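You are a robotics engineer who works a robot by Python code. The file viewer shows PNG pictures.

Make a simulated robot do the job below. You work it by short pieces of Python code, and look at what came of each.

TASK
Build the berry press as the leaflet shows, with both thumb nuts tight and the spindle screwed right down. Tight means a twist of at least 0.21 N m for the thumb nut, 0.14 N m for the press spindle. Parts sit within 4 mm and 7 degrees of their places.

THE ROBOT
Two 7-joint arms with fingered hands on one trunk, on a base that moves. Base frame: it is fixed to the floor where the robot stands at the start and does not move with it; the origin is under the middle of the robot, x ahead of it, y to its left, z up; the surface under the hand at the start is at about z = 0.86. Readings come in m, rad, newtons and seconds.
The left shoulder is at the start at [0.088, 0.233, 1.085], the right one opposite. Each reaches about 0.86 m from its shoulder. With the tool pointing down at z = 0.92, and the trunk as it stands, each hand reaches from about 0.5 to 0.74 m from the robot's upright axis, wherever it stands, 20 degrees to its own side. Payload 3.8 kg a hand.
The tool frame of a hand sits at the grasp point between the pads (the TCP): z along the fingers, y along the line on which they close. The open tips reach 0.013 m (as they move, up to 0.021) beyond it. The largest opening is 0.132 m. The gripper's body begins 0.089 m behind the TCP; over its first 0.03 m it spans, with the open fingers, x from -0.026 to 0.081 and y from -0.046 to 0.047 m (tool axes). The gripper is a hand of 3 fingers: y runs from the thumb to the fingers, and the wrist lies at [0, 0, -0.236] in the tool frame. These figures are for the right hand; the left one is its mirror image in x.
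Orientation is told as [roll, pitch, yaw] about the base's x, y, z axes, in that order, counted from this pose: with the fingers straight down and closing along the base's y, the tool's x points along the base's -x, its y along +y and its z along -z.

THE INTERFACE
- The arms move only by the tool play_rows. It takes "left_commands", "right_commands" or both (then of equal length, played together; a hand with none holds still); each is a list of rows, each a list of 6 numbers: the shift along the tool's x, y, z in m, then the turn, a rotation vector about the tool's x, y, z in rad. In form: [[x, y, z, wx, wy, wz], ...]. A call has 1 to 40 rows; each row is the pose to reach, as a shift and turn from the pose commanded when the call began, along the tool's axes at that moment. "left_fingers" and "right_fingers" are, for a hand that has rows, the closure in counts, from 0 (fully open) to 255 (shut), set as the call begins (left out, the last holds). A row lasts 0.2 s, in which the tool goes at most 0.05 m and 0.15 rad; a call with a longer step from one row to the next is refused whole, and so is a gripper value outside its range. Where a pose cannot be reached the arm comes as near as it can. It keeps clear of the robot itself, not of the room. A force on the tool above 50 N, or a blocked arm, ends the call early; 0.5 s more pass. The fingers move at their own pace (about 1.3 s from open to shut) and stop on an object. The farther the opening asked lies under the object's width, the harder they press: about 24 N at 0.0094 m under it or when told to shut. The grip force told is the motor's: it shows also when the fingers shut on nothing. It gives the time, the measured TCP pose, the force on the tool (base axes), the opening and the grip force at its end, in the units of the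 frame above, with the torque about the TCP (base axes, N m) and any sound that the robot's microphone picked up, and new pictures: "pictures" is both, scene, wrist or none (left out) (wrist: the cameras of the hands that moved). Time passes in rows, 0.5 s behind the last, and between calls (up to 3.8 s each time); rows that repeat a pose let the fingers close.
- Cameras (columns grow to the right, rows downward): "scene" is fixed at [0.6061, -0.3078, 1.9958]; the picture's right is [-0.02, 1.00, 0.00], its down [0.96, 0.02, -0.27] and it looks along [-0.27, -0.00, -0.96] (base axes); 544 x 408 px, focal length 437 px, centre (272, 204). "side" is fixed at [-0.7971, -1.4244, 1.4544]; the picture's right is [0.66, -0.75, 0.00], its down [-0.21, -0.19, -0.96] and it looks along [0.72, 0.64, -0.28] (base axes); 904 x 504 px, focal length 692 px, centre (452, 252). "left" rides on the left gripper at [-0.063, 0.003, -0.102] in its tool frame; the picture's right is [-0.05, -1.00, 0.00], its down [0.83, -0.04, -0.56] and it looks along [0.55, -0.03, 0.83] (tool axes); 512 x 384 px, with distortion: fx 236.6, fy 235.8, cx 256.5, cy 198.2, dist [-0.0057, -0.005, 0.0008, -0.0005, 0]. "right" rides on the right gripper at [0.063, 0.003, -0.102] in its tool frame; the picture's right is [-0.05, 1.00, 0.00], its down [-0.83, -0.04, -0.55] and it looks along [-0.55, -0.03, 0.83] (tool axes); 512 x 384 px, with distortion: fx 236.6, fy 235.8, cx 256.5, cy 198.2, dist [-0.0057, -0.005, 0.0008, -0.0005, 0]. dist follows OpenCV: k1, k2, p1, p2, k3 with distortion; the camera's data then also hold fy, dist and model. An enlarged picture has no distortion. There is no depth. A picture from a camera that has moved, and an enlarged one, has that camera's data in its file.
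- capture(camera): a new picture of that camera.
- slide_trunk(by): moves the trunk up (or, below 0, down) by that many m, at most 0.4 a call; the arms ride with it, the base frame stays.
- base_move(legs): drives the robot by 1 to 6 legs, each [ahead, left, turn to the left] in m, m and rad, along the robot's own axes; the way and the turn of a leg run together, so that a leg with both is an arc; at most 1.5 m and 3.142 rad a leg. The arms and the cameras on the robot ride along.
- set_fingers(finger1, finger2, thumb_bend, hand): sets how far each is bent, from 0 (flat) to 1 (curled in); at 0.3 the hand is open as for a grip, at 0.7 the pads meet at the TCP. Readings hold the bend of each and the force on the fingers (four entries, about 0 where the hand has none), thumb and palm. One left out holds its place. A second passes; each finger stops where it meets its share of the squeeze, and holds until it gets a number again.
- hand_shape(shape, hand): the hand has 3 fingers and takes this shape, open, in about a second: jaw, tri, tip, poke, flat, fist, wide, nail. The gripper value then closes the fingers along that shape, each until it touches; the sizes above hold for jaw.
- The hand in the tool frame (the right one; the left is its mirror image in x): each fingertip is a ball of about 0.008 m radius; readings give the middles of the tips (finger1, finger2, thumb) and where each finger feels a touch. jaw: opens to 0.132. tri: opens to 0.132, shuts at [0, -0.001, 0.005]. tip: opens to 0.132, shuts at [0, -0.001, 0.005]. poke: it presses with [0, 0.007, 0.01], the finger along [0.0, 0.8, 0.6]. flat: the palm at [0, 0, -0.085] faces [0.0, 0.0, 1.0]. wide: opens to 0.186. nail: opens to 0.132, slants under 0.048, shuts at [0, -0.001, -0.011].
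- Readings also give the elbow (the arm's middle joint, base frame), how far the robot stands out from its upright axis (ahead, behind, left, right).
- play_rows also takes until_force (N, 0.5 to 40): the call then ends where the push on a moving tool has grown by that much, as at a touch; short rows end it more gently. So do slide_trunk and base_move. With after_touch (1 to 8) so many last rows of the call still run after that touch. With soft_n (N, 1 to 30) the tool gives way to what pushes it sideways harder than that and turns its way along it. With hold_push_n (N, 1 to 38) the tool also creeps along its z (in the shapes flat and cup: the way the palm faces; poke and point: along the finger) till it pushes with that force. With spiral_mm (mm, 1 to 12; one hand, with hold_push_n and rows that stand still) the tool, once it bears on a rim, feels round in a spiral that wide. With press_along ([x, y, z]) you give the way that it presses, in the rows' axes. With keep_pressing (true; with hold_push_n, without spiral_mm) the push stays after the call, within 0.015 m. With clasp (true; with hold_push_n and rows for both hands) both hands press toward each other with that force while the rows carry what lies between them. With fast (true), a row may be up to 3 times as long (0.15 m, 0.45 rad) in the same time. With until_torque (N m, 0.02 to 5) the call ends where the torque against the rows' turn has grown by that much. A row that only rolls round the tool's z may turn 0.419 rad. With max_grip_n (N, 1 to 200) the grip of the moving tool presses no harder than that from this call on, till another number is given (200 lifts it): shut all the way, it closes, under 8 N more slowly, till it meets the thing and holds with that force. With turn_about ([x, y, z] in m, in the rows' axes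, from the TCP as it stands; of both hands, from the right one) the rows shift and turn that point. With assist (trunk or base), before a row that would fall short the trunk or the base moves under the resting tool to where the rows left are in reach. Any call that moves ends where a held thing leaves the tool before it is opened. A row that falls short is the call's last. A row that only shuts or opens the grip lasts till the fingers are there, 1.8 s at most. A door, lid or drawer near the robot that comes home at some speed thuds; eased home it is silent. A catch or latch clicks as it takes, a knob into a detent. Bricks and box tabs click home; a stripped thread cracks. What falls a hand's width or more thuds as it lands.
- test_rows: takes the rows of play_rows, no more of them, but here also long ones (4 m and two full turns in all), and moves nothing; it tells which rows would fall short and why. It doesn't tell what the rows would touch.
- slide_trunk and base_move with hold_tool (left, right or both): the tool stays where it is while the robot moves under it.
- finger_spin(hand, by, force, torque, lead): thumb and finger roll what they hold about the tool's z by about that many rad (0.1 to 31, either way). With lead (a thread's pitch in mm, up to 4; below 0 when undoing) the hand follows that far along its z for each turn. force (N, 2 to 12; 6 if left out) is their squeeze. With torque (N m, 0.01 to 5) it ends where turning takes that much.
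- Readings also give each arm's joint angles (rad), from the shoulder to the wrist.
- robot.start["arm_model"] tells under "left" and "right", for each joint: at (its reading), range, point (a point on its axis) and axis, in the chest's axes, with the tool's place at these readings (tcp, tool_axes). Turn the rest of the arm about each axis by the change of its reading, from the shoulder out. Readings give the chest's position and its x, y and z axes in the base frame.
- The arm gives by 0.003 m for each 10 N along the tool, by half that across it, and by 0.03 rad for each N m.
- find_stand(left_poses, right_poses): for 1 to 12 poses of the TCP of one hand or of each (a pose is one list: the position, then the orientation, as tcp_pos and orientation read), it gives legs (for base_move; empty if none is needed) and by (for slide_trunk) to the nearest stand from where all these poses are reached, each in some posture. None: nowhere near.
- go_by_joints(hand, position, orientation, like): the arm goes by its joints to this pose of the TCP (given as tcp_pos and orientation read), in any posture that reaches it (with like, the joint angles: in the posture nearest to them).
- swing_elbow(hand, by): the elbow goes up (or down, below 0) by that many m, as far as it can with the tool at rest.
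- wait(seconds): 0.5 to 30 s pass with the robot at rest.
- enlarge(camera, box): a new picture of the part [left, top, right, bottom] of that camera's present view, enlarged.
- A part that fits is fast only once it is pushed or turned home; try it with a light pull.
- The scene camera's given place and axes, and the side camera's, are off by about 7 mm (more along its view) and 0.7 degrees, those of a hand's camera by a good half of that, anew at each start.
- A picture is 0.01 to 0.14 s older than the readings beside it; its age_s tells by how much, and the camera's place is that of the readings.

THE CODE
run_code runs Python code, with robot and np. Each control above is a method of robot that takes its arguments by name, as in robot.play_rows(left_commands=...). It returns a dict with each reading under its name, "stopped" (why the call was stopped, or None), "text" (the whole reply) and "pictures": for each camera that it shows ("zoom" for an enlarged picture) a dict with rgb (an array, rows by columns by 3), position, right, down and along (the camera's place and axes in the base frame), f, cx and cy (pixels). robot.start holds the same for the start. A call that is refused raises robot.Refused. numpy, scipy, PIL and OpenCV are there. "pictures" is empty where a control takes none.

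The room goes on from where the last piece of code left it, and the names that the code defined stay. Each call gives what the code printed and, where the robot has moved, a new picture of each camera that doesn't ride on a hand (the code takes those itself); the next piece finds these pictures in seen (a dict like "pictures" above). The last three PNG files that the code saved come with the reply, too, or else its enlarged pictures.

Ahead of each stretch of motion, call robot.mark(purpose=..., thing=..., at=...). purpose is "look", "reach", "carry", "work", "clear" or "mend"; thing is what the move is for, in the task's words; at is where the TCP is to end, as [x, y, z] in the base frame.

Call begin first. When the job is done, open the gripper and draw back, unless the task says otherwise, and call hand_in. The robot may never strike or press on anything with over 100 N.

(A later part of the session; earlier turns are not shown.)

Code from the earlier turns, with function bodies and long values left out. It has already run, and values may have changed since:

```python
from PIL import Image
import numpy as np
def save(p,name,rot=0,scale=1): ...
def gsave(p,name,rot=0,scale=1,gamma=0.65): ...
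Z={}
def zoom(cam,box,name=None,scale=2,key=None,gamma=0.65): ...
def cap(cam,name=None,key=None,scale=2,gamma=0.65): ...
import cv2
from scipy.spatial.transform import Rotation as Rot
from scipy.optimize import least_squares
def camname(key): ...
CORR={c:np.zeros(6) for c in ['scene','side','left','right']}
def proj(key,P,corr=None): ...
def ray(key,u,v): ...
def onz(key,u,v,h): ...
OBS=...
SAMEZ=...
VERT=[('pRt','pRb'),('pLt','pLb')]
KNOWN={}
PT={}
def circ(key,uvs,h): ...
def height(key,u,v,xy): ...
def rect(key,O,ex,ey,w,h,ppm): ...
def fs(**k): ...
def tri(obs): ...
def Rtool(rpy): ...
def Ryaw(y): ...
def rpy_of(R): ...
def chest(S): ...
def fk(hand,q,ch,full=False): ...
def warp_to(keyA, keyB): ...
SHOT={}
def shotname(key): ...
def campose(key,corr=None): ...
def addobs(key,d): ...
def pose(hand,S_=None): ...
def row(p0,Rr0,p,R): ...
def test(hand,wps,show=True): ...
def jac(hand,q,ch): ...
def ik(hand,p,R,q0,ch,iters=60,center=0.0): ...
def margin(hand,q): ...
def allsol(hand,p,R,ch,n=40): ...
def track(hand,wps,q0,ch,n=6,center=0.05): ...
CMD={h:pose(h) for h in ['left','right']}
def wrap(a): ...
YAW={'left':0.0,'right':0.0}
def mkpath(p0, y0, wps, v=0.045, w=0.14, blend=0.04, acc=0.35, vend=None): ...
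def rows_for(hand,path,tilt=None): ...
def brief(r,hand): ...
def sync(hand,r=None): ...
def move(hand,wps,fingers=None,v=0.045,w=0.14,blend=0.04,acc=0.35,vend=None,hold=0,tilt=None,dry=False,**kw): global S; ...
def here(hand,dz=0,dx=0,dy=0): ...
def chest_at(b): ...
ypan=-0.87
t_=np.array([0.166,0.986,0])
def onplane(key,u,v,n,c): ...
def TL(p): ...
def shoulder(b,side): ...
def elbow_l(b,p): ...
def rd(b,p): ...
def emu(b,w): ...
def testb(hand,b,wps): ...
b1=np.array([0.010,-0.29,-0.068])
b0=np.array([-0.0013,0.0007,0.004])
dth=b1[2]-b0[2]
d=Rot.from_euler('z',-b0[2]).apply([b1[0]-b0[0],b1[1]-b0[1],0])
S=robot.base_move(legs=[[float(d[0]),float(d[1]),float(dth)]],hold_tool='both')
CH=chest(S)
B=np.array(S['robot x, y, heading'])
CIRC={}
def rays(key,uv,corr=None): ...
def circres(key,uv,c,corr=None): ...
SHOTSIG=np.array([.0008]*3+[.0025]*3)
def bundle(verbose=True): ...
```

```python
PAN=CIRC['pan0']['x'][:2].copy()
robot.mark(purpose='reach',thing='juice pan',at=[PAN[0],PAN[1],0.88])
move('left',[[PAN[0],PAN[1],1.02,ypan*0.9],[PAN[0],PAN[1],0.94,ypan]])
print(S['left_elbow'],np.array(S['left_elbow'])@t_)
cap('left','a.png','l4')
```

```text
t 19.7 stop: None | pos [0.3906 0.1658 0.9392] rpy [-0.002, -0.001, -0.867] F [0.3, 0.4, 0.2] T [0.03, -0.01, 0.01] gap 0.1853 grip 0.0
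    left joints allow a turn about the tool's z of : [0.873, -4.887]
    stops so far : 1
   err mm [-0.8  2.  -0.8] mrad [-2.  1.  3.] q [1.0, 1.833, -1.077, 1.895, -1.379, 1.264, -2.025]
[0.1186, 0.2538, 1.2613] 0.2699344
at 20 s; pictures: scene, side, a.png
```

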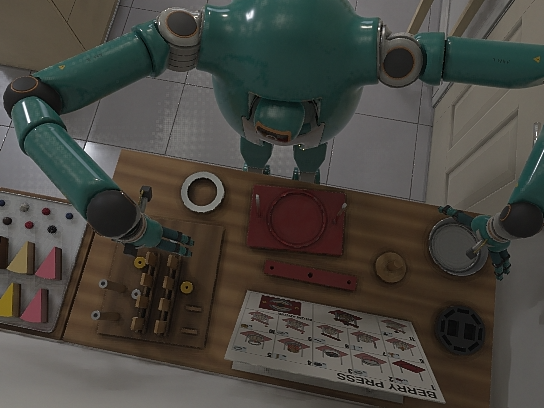

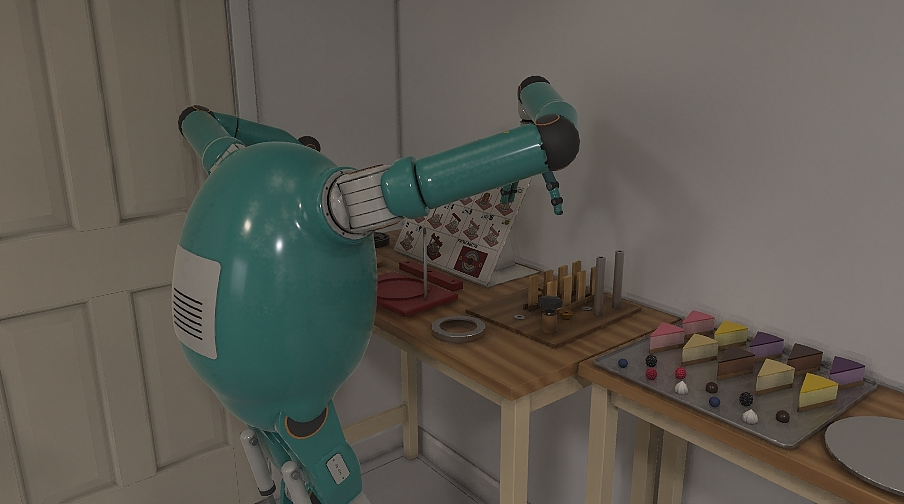

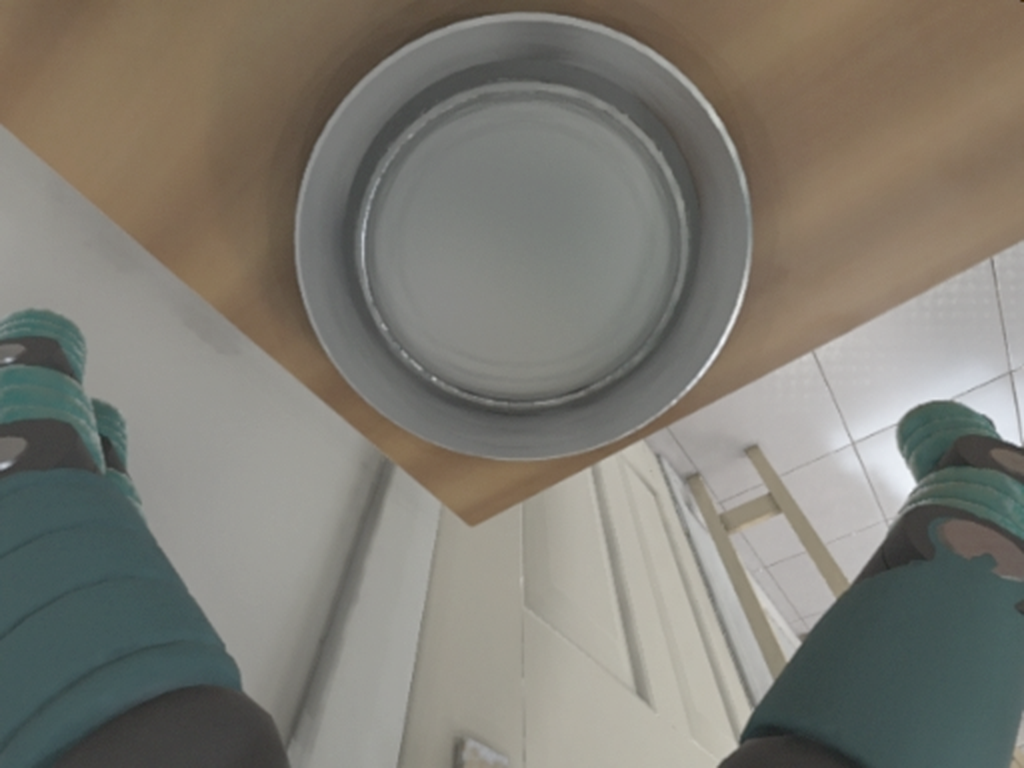

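```python
from scipy.ndimage import map_coordinates, gaussian_filter
from PIL import ImageDraw
def circpts(c,n=48,a0=0,a1=2*np.pi,Rm=None):
    a=np.linspace(a0,a1,n,endpoint=False); v=np.c_[c[3]*np.cos(a),c[3]*np.sin(a),np.zeros(n)]
    return np.array(c[:3])+(v if Rm is None else v@Rm.T)
def edgepts(key,c,srch=6,n=32,sign=0,chan=None,a0=0,a1=2*np.pi,minc=2):
    z=Z[key]; s=z['scale']; im=np.asarray(z['rgb']).astype(float); g=im.mean(2) if chan is None else im@np.array(chan); g=gaussian_filter(g,0.7)
    uv=proj(key,circpts(c,n,a0,a1))/s; c2=list(c); c2[3]+=1e-4; 
    t=proj(key,circpts(c,n,a0+1e-3,a1+1e-3))/s-uv; nn=np.c_[t[:,1],-t[:,0]]; nn/=np.linalg.norm(nn,axis=1)[:,None]
    o=proj(key,circpts(c2,n,a0,a1))/s-uv; nn*=np.sign((nn*o).sum(1))[:,None]
    ts=np.arange(-srch,srch+.01,0.1); out=[]
    for p,d in zip(uv,nn):
        q=p+ts[:,None]*d
        if q.min()<1 or q[:,0].max()>g.shape[1]-1 or q[:,1].max()>g.shape[0]-1: continue
        v=map_coordinates(g,[q[:,1]-.5,q[:,0]-.5],order=3); dv=np.gradient(v)/0.1; sc=np.abs(dv) if sign==0 else dv*sign
        i=sc.argmax()
        if sc[i]>minc and 0<i<len(ts)-1: out.append(q[i]*s)
    return np.array(out)
def fitc(key,uv,c,free=(0,1,3)):
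    c=np.array(c,float); free=list(free)
    def f(x): cc=c.copy(); cc[free]=x; return circres(key,uv,cc)[0]/0.0002
    s=least_squares(f,c[free],loss='cauchy',x_scale=0.001); c[free]=s.x; return c,f(s.x)*0.2
def overlay(key,name,curves=(),pts=(),px=(),gamma=0.65,crop=None):
    z=Z[key]; a=(np.asarray(z['rgb']).astype(float)/255)**gamma*255; im=Image.fromarray(a.astype(np.uint8)); s=z['scale']
    im=im.resize((int(im.width*s),int(im.height*s)),Image.LANCZOS); d=ImageDraw.Draw(im)
    for P in curves:
        uv=proj(key,P)-0.5; d.line([tuple(x) for x in uv]+[tuple(uv[0])],fill=(0,255,0),width=1)
    for P in pts:
        u,v=proj(key,P)[0]-0.5; d.line([u-5,v,u+5,v],fill=(255,0,255)); d.line([u,v-5,u,v+5],fill=(255,0,255))
    for u,v in px: d.ellipse([u-2,v-2,u+1,v+1],fill=(255,255,0))
    im.save(name)
uv=edgepts('l4',CIRC['pan0']['x'],8,24,-1,chan=(0,0,1)); c,e=fitc('l4',uv,CIRC['pan0']['x']); print(c,e.round(1)); print(fitc('l4',uv,CIRC['pan0']['x'],(0,1,2))[0])
overlay('l4','a.png',[circpts(c)],px=uv)
CIRC['pan0']['obs']['l4']=uv[np.abs(e)<0.5]
bundle(['pan0','ring','disc0','pRt','pLt'])
```

```text
[0.3917 0.1628 0.8855 0.0768] [ 0.1  0.1 -0.1  0.  -0.1  0.   0.   0.  -0.3 -0.1  0.   0.1 -0.   0.1  0.1 -0.1 -0.1  0.   0.  -0.  -0.  -0.   0. ]
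[0.3914 0.163  0.8845 0.0773]
pRt [ 0.315  -0.355   1.0522] [1.6 1.5 2.6]
pLt [ 0.3322 -0.1555  1.0522] [1.5 1.4 2.6]
pan0 [0.3908 0.1635 0.8853 0.0772] [1.5 1.5 2.7 0.3]
disc0 [0.6012 0.1523 0.8804 0.0586] [1.4 1.5 2.8 0.3]
ring [ 0.3237 -0.2556  0.8817  0.0771] [1.5 1.5 2.7 0.3]
scene [-0.0058 -0.0079 -0.0087  0.0042 -0.0024  0.0015] [2.4 3.  3.1 2.3 1.8 2. ]
side [-0.0027 -0.0022  0.0032 -0.0029  0.0031  0.0068] [4.  3.1 4.8 1.3 2.  1.3]
left [-0.001  -0.0009  0.0009  0.0005  0.0002 -0.0052] [1.4 1.9 2.3 3.3 2.5 2.7]
right [-0.0003  0.0002  0.0023  0.007  -0.0052 -0.0012] [1.7 1.9 2.4 2.8 2.5 2.4]
{'r1': [-0.3, -0.7, 0.3, 4.0, -0.4, 0.6], 'l3': [0.3, -0.2, 0.2, 0.7, 0.8, 1.2], 'r2': [0.1, 0.4, 0.3, -0.9, 0.1, -0.3], 'l4': [-0.1, 0.3, -0.3, -0.5, -0.1, -0.0]}
cost 45.380805213055325
at 20 s; pictures: a.png
```

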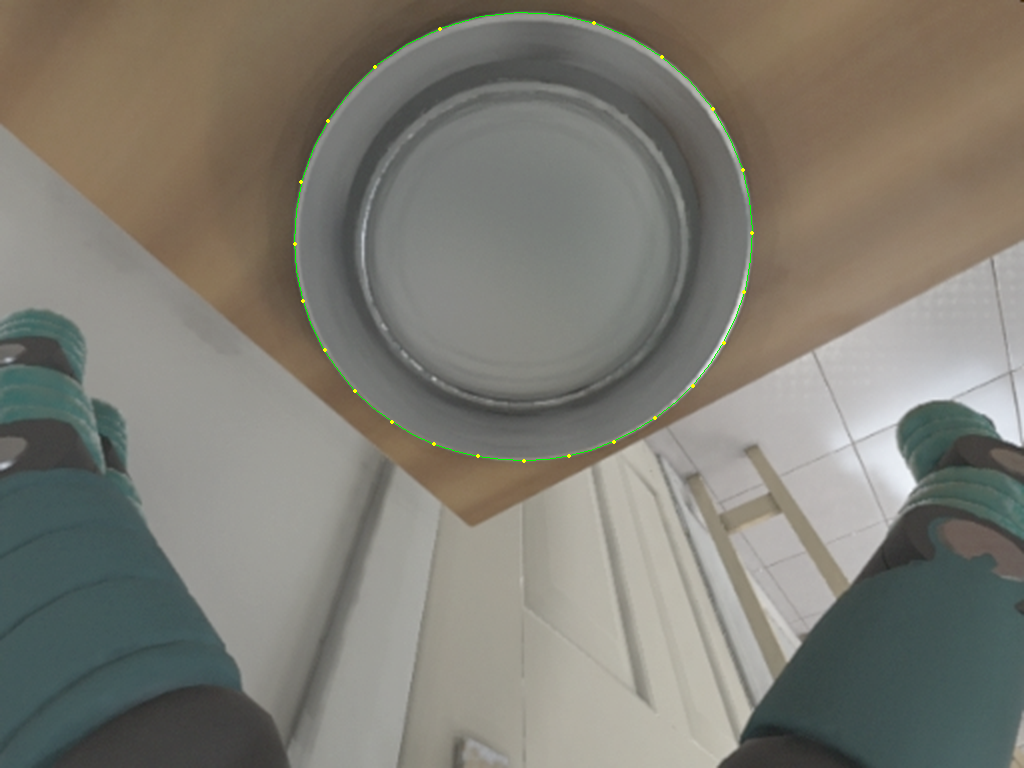

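```python
def nudge(hand,K=0.3,Kr=0.2):
    p,R=pose(hand); p0,Rr0=CMD[hand]
    CMD[hand]=(p0+K*(p-p0),Rot.from_rotvec(Kr*Rot.from_matrix(R@Rr0.T).as_rotvec()).as_matrix()@Rr0)
nudge('left',0.33)
PAN=np.array([0.391,0.1632])
move('left',[[PAN[0],PAN[1],0.8755,ypan]],v=0.025)
def grip(hand,val,n=2,**kw):
    global S
    r=robot.play_rows(**{hand+'_commands':[[0]*6]*n,hand+'_fingers':int(val)},**kw); S=r; brief(r,hand); print('   tips',r[hand+'_fingertips'],'ff',r[hand+'_finger forces'],'bend',r[hand+'_bend'])
    if r['stopped'] or 'hold_push_n' in kw: sync(hand)
    return r
grip('left',255,1,max_grip_n=15)
cap('left','a.png','l5')
```

```text
t 21.0 stop: None | pos [0.3916 0.1634 0.8754] rpy [-0.002, -0.001, -0.867] F [-0.3, 0.1, 0.2] T [0.01, -0.01, 0.02] gap 0.1853 grip 0.0
    left joints allow a turn about the tool's z of : [0.873, -4.887]
    stops so far : 1
   err mm [ 0.6  0.2 -0.1] mrad [-2.  1.  3.] q [0.908, 1.747, -1.127, 1.873, -1.478, 1.136, -1.99]
 t 26.5 stop: None | pos [0.3915 0.1633 0.8755] rpy [-0.002, 0.0, -0.875] F [1.1, 0.2, 0.1] T [0.03, -0.01, -0.04] gap 0.0451 grip 0.0
    left_mean force : [-0.06, -0.06, 0.07]
    right_mean force : [-0.02, 0.05, 0.0]
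    left joints allow a turn about the tool's z of : [0.873, -4.887]
    stops so far : 1
   tips [[-0.0119, 0.0286, 0.0051], [0.0119, 0.0287, 0.0046], [-0.0001, -0.0352, 0.0037]] ff [0.0, 0.0, 0.0, 0.1, 0.2, 0.0] bend [0.58, 0.58, 0.54]
at 27 s; pictures: scene, side, a.png
```

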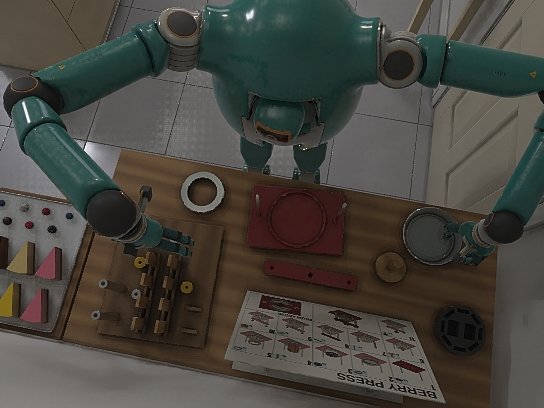

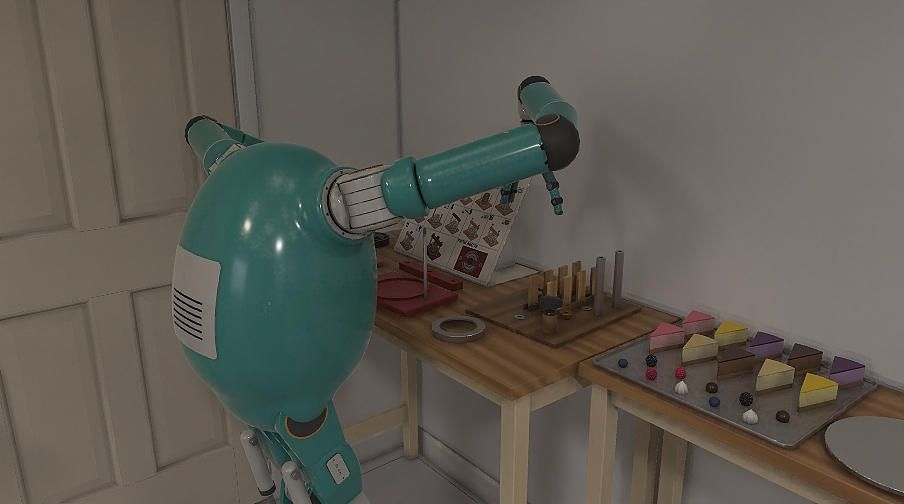

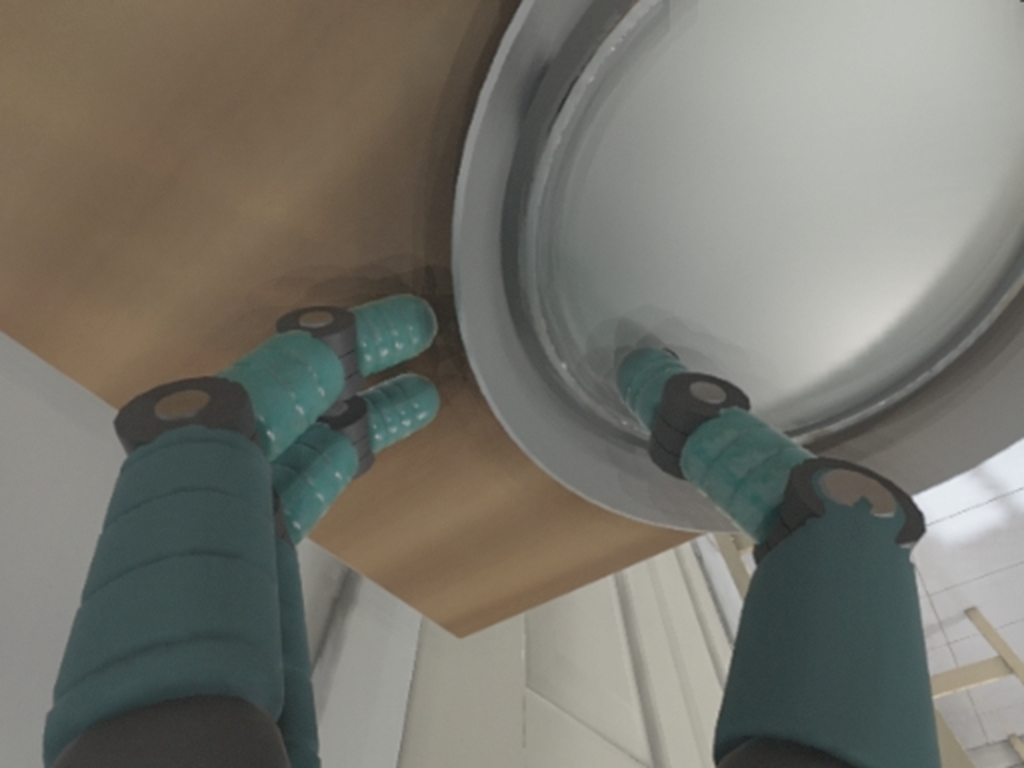

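```python
r=robot.capture(camera='left'); print(r['text'])
zoom('scene',[385,195,505,285],'a.png',2,'s_pan3')
c0=[0.362,0.095,0.8853,0.0772]
p0=onz('s0',432,236,0.8853); print(p0)
c0[:2]=p0[:2]
uv=edgepts('s_pan3',c0,14,36,-1,chan=(0,0,1)); c,e=fitc('s_pan3',uv,c0); print(c,e.round(1))
overlay('s_pan3','a.png',[circpts(c)],px=uv)
uv=edgepts('l5',c,8,36,-1,chan=(0,0,1)); c2,e=fitc('l5',uv,c,(0,1)); print(c2,e.round(1))
overlay('l5','b.png',[circpts(c2)],px=uv)
p,R=CMD['left']; print('in tool',R.T@(c2[:3]-p))
```

```text
taken
[0.366  0.097  0.8853]
[0.3649 0.0985 0.8853 0.0771] [ 0.   0.1  0.1  0.  -1.9 -1.7  0.   0.1 -0.  -3.5 -8.2  3.4  0.  -0.  -0.1 -0.1 -0.1 -0.  -0.  -0.  -0.   0.1  0.2  0.1  0.  -0.  -0.  -0.   0.  -0.1  0.
 -0.1 -0.  -0.1 -0.1 -0. ]
[0.366  0.0982 0.8853 0.0771] [-0.3 -0.2  0.1  0.1  0.   0.1  0.1  0.1 -0.  -0.1 -0.1 -0.3  0.1  4. ]
in tool [-0.0335 -0.061  -0.0098]
at 27 s; pictures: a.png, b.png
```

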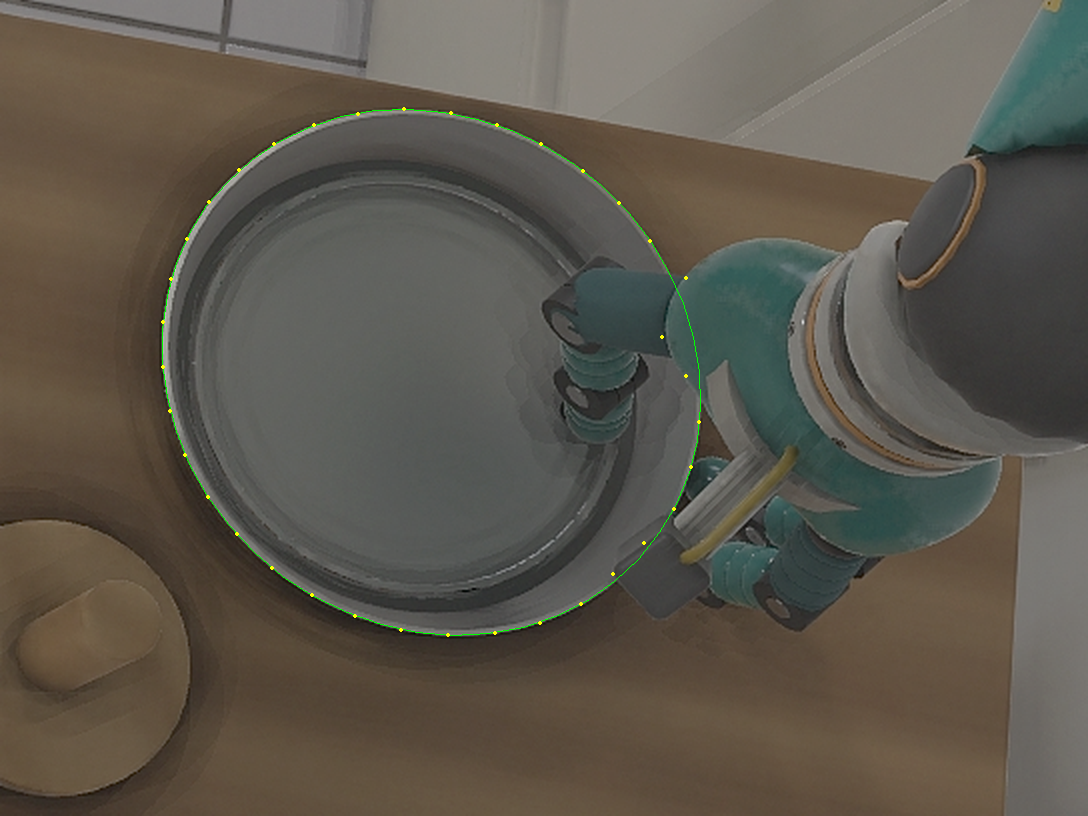

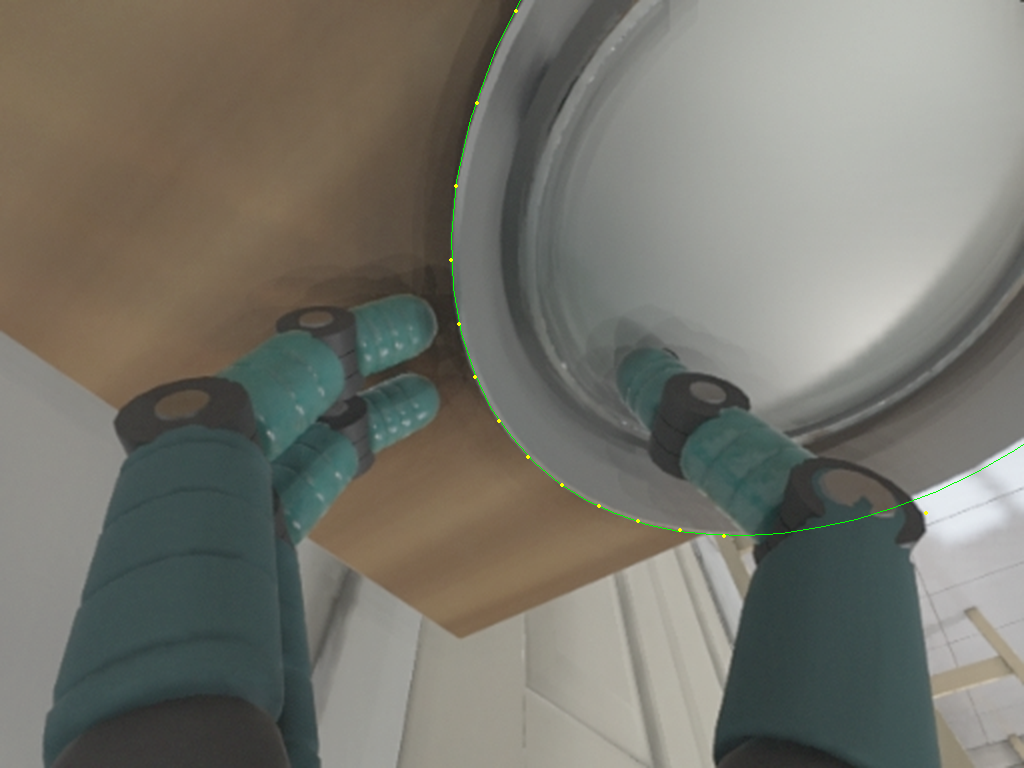

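```python
z=zoom('left',[160,125,360,230],'a.png',2,'l5_tips')
p,R=pose('left')
tips=[p+R@np.array(t) for t in S['left_fingertips']]
def ballcurve(key,c,r):
    pc,_=campose(key); d=c-pc; L=np.linalg.norm(d); d/=L; a=np.cross(d,[0,0,1.]); a/=np.linalg.norm(a); b=np.cross(d,a); t=np.linspace(0,2*np.pi,40)
    return c-d*r*r/L+r*np.sqrt(1-r*r/L/L)*(np.cos(t)[:,None]*a+np.sin(t)[:,None]*b)
overlay('l5_tips','a.png',[ballcurve('l5_tips',t,0.008) for t in tips],tips)
```

```text
at 27 s; pictures: a.png
```

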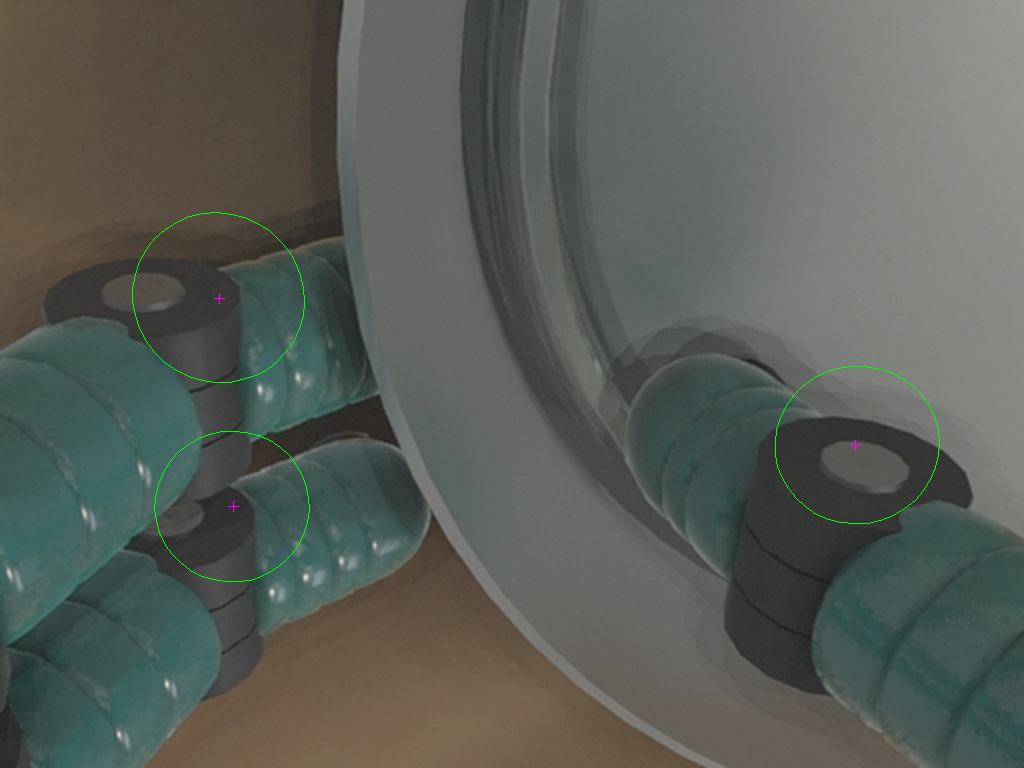

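```python
S=robot.wait(seconds=0.5); brief(S,'left'); print(S['left_fingertips'],S['left_finger forces'],S['left_bend'])
cap('left','a.png','l6')
zoom('scene',[385,195,505,285],'b.png',2,'s_pan4')
z=zoom('left',[160,125,360,230],'c.png',2,'l6_tips')
p,R=pose('left'); tips=[p+R@np.array(t) for t in S['left_fingertips']]
overlay('l6_tips','c.png',[ballcurve('l6_tips',t,0.008) for t in tips],tips)
```

```text
t 27.9 stop: None | pos [0.3915 0.1632 0.8759] rpy [-0.003, -0.001, -0.873] F [0.9, -0.9, 0.6] T [-0.03, 0.04, 0.03] gap 0.0113 grip 15.2
    left_mean force : [-0.1, -0.71, 1.37]
    left_touch : [[-0.0136, 0.0046, 0.0023], None, [0.0026, -0.0145, 0.0103]]
    right_mean force : [-0.26, 0.13, 0.19]
    stops so far : 1
[[-0.0125, 0.0108, 0.0065], [0.0127, 0.0063, 0.0041], [0.0009, -0.019, 0.0042]] [2.2, 0.0, 0.0, 0.1, 3.3, 0.0] [0.68, 0.71, 0.64]
at 28 s; pictures: scene, side, a.png, b.png, c.png
```

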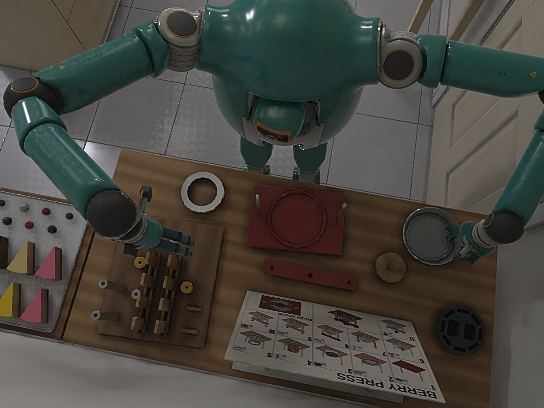

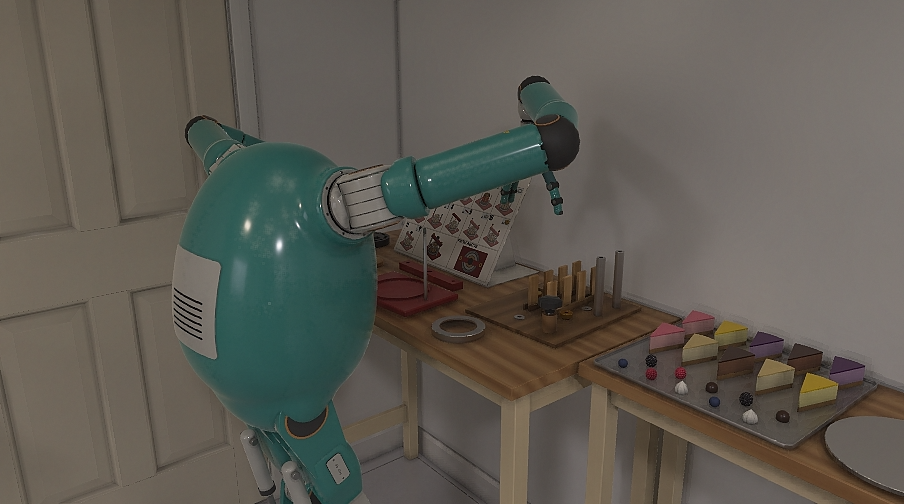

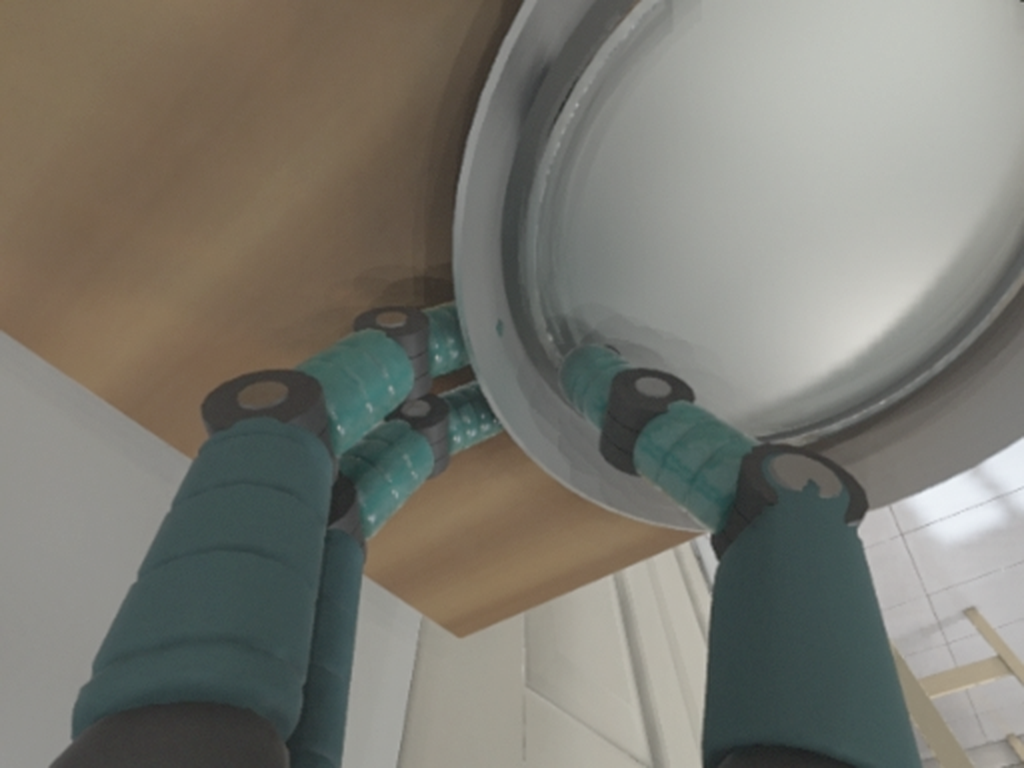

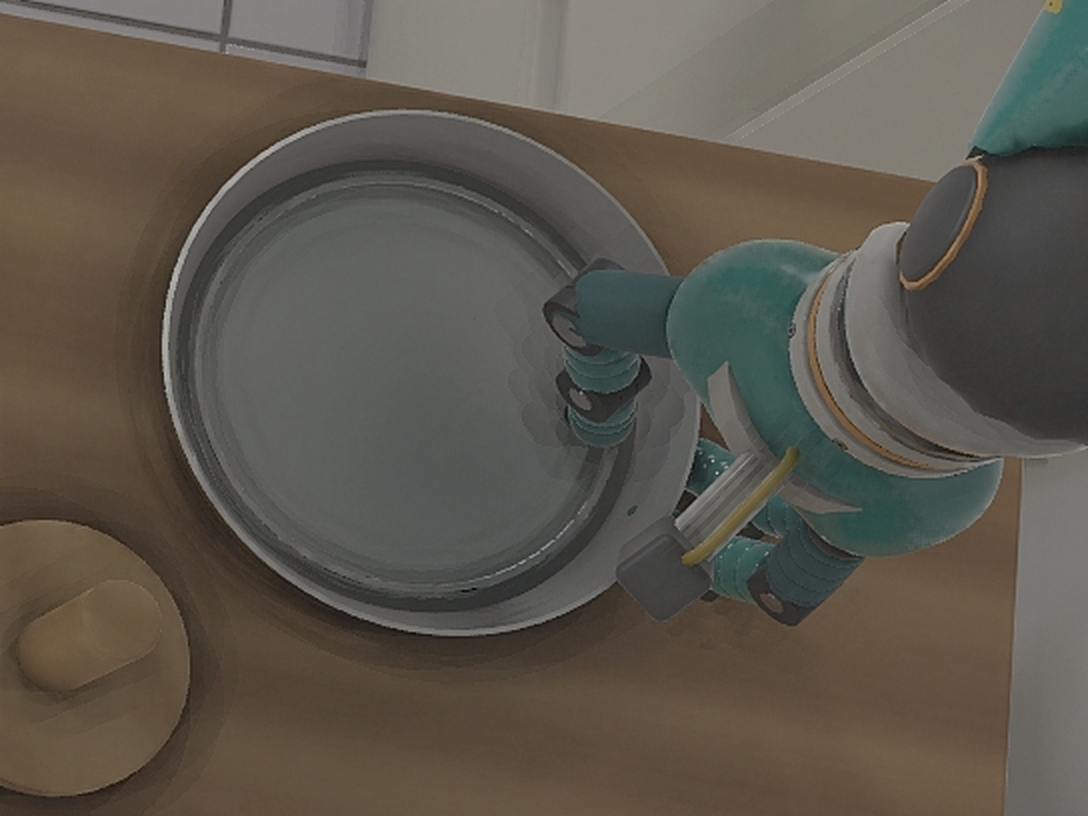

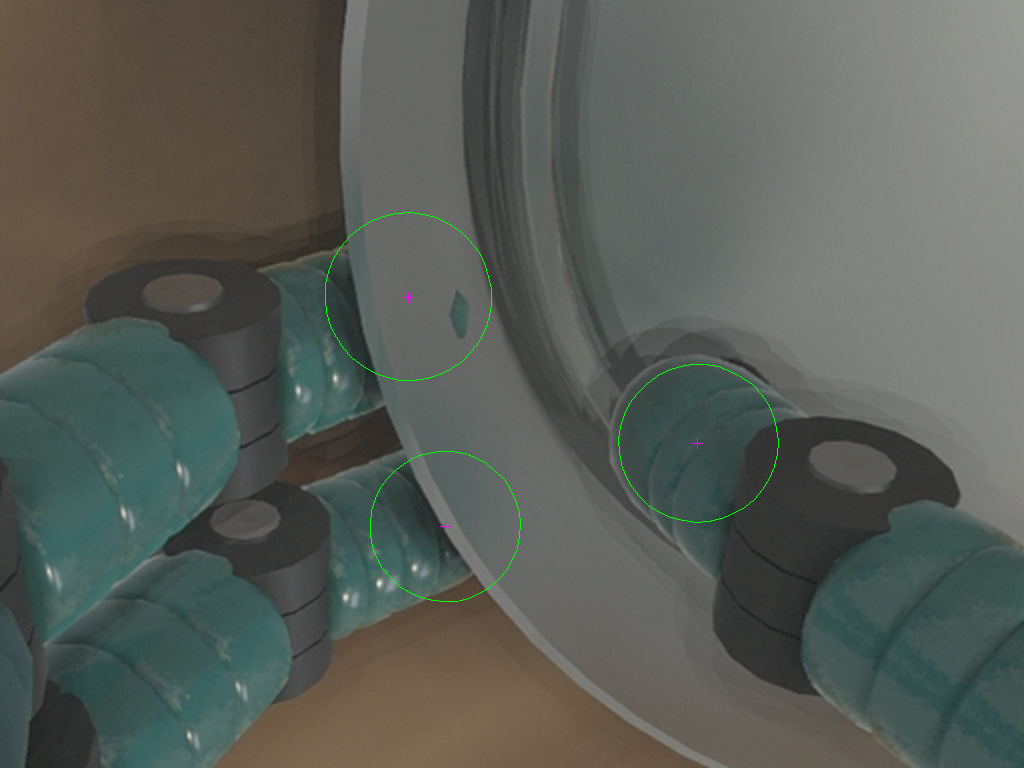

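```python
uv=edgepts('l6',[0.366,0.0982,0.8853,0.0771],8,36,-1,chan=(0,0,1)); c2,e=fitc('l6',uv,[0.366,0.0982,0.8853,0.0771],(0,1)); print(c2)
PAN=np.array([0.3657,0.098]); psi=np.radians(68); al=np.radians(22)
u=np.array([np.cos(psi),np.sin(psi)]); tp=np.r_[PAN+0.076*u,0.8815]
robot.mark(purpose='mend',thing='juice pan',at=list(tp))
move('left',[[tp[0],tp[1],tp[2],psi-np.pi/2]],fingers=224,v=0.02,w=0.05,tilt=[al,0,0],max_grip_n=200)
print(S['left_fingertips'],S['left_finger forces'])
cap('left','a.png','l7')
```

```text
[0.3658 0.098  0.8853 0.0771]
 t 30.6 stop: None | pos [0.3936 0.1681 0.8818] rpy [-0.385, 0.004, -0.388] F [-0.4, -0.6, -0.7] T [0.02, -0.04, 0.01] gap 0.0251 grip 0.1
    left joints allow a turn about the tool's z of : [1.047, -5.061]
    stops so far : 1
   err mm [-0.6 -0.4  0.3] mrad [ 1.  4. -4.] q [0.937, 1.676, -1.182, 1.496, -0.983, 1.286, -1.984]
[[-0.0115, 0.0195, 0.0049], [0.0119, 0.0203, 0.0055], [-0.0007, -0.021, 0.0042]] [0.1, 0.0, 0.1, 0.0, 0.0, 0.1]
at 31 s; pictures: scene, side, a.png
```

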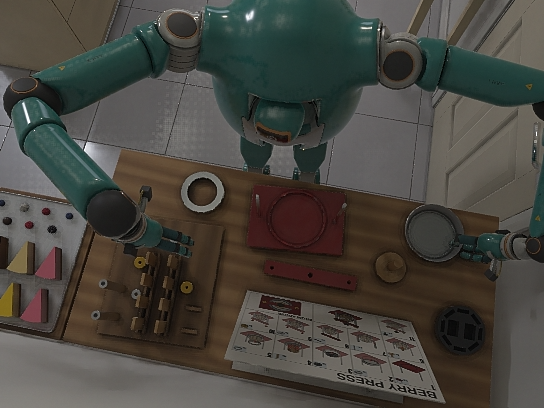

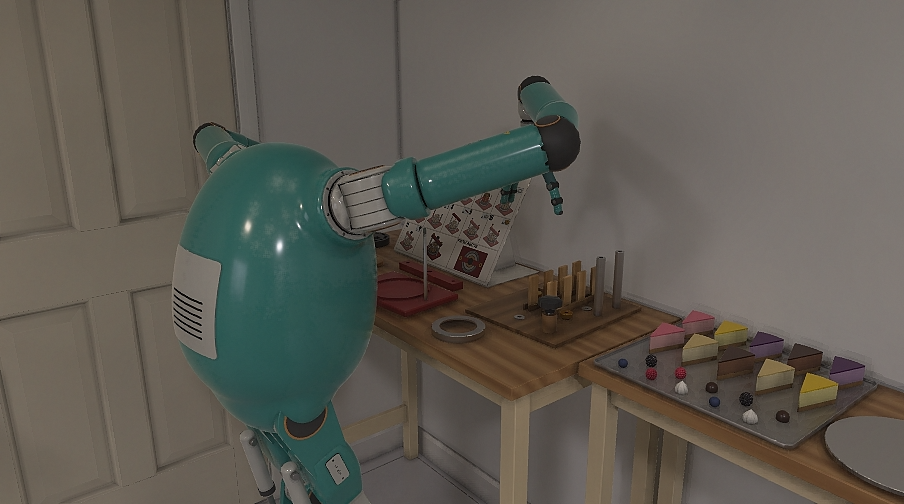

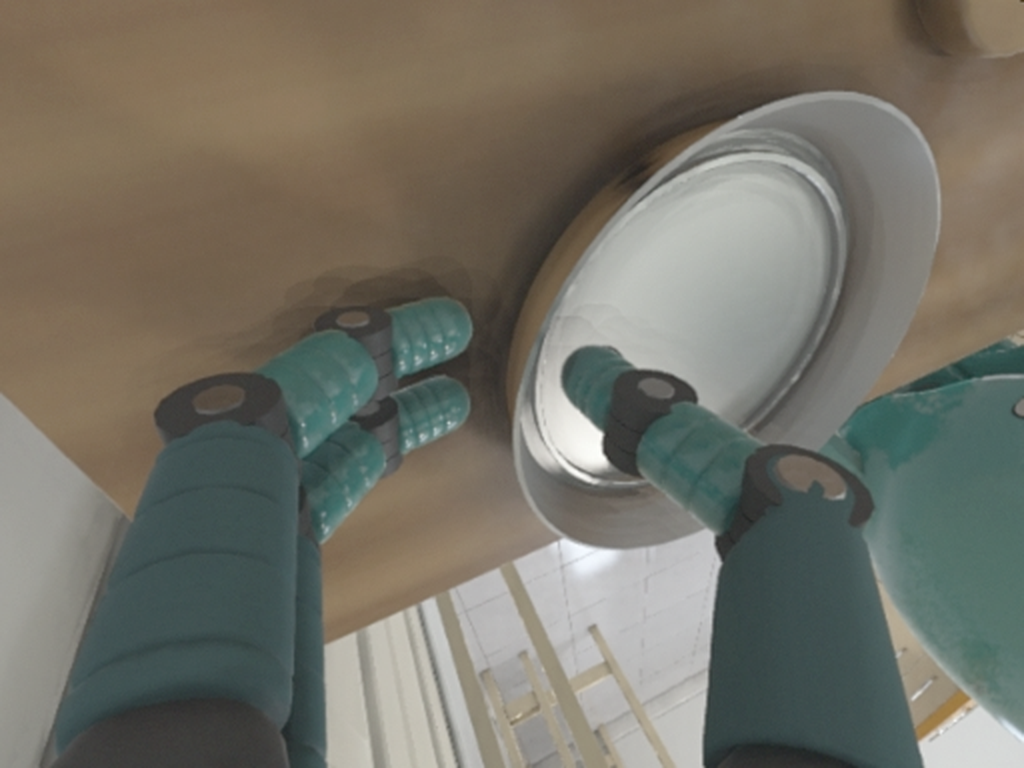

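```python
print('elbow l',np.array(S['left_elbow'])@t_,'wrist l',fk('left',S['left_joint angles'],chest(S),True)[2][5]@t_)
zoom('scene',[385,195,505,285],'a.png',2,'s_pan5')
c0=[0.36,0.102,0.8853,0.0771]
uv=edgepts('s_pan5',c0,25,36,-1,chan=(0,0,1)); c,e=fitc('s_pan5',uv,c0,(0,1)); print(c,e.round(1))
overlay('s_pan5','a.png',[circpts(c)],px=uv)
uv=edgepts('l7',c,5,36,-1,chan=(0,0,1)); c2,e=fitc('l7',uv,c,(0,1)); print(c2,e.round(1))
overlay('l7','b.png',[circpts(c2)],px=uv)
p,R=CMD['left']; print('in tool',R.T@(c2[:3]-p), Ryaw(YAW['left']).T@(c2[:3]-p))
```

```text
elbow l 0.273212 wrist l 0.31907299259513267
[0.356  0.1044 0.8853 0.0771] [ -0.   -0.1   0.1   0.1   0.   -0.    0.2   0.1  -0.   -0.1  -0.   -0.1  -0.    0.   -0.2 -18.1  -0.1   0.    0.2   0.1   0.   -0.1  -0.    0.2   0.1  -0.1
  -0.1  -0.1  -0.1   0.   -0.    0.   -0.1]
[0.356  0.1041 0.8853 0.0771] [ 0.1  0.   0.  -0.  -1.5  0.1  0.1  0.  -0.1 -0.1 -0.2  2.   3.7 -3.6 -2.3  3.3  0.4 -0.2  0.  -0.1  0.1  0.1 -0.  -0.1 -0.1 -0.  -0.1 -0.1  0. ]
in tool [ 0.0113 -0.0701  0.0242] [ 0.0113 -0.074  -0.0038]
at 31 s; pictures: a.png, b.png
```

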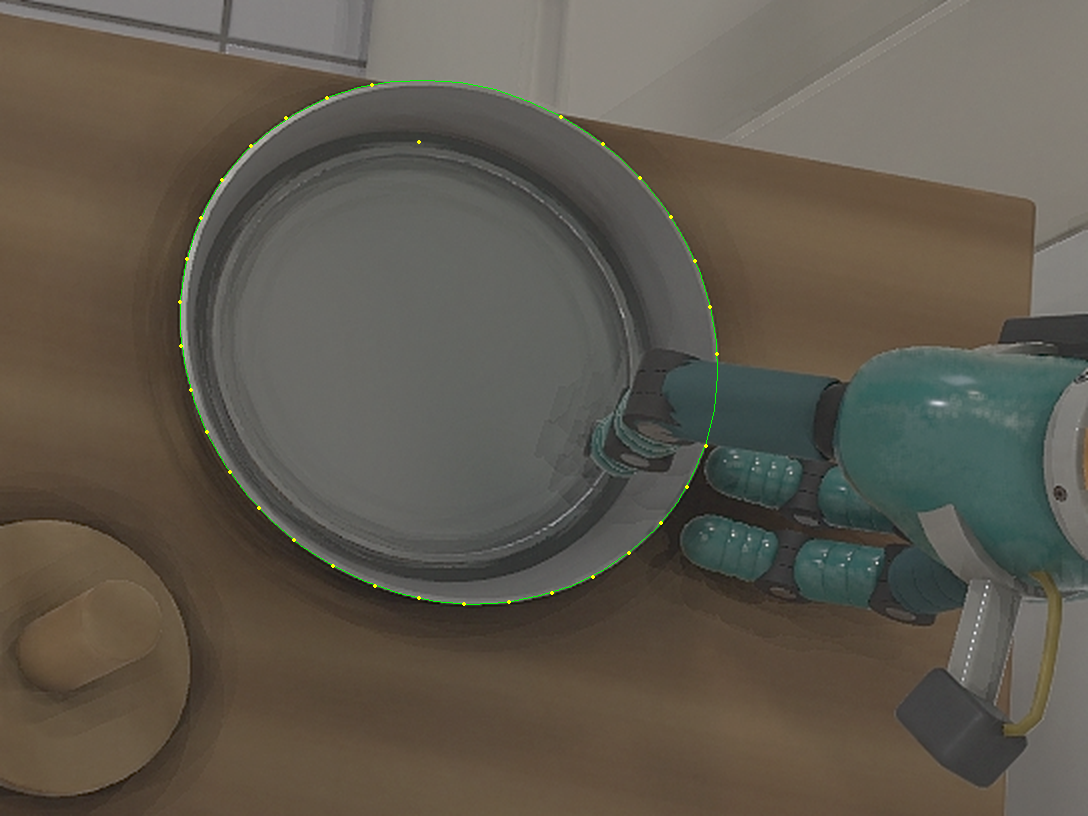

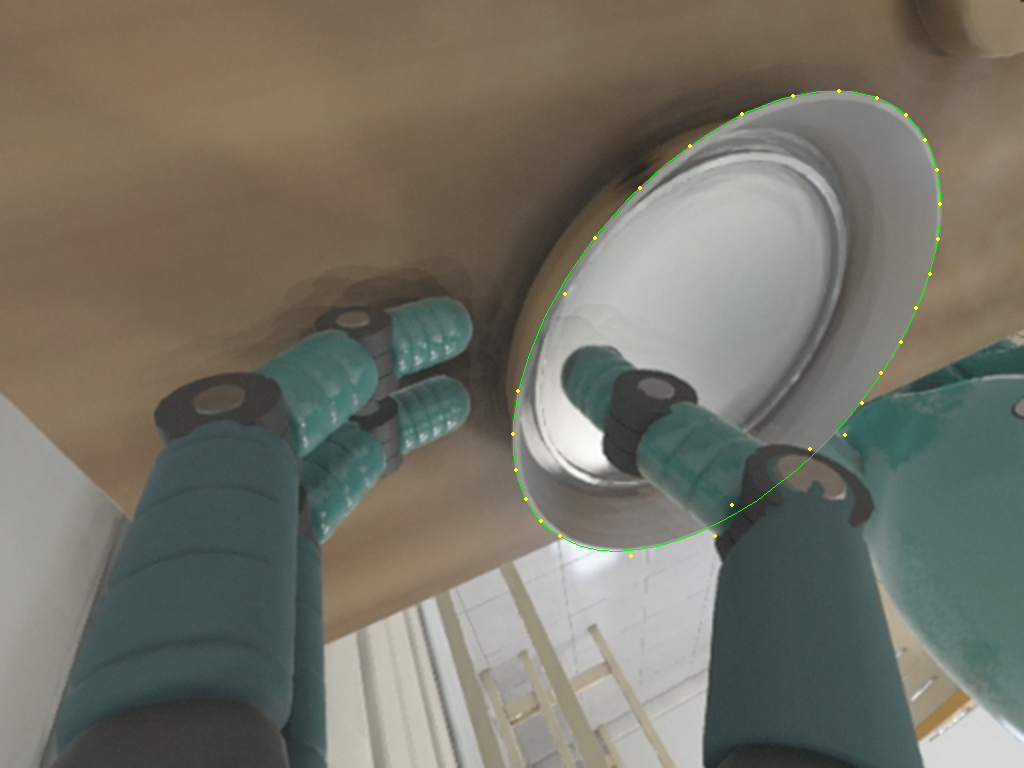

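```python
PAN=np.array([0.356,0.1042]); psi=np.radians(59.5)
u=np.array([np.cos(psi),np.sin(psi)]); tp=np.r_[PAN+0.0762*u,0.8808]
move('left',[[tp[0],tp[1],tp[2],psi-np.pi/2]],v=0.02,w=0.07,tilt=[al,0,0])
grip('left',255,3)
cap('left','a.png','l8')
```

```text
t 32.1 stop: None | pos [0.3942 0.1697 0.8815] rpy [-0.382, -0.003, -0.537] F [-0.9, 0.0, 0.0] T [0.0, 0.0, -0.02] gap 0.0251 grip 0.0
    left joints allow a turn about the tool's z of : [0.873, -5.061]
    stops so far : 1
   err mm [-0.5 -0.2  0.7] mrad [ 0. -4. -5.] q [0.953, 1.642, -1.171, 1.466, -1.023, 1.347, -2.103]
 t 34.2 stop: None | pos [0.3941 0.1698 0.8807] rpy [-0.382, -0.003, -0.535] F [0.2, -0.5, -0.2] T [0.04, -0.03, 0.02] gap 0.0016 grip 24.1
    left_mean force : [-0.28, -0.24, 0.38]
    left_touch : [[-0.0103, -0.0031, 0.004], [0.0114, -0.0045, 0.0035], [0.001, -0.0051, 0.0032]]
    right_mean force : [-0.04, -0.23, -0.03]
    left joints allow a turn about the tool's z of : [0.873, -5.061]
    stops so far : 1
   tips [[-0.0116, 0.0014, 0.0047], [0.0116, 0.0021, 0.0047], [-0.0002, -0.0102, 0.0029]] ff [10.9, 9.6, 0.0, 0.0, 20.0, 0.1] bend [0.72, 0.73, 0.68]
at 34 s; pictures: scene, side, a.png
```

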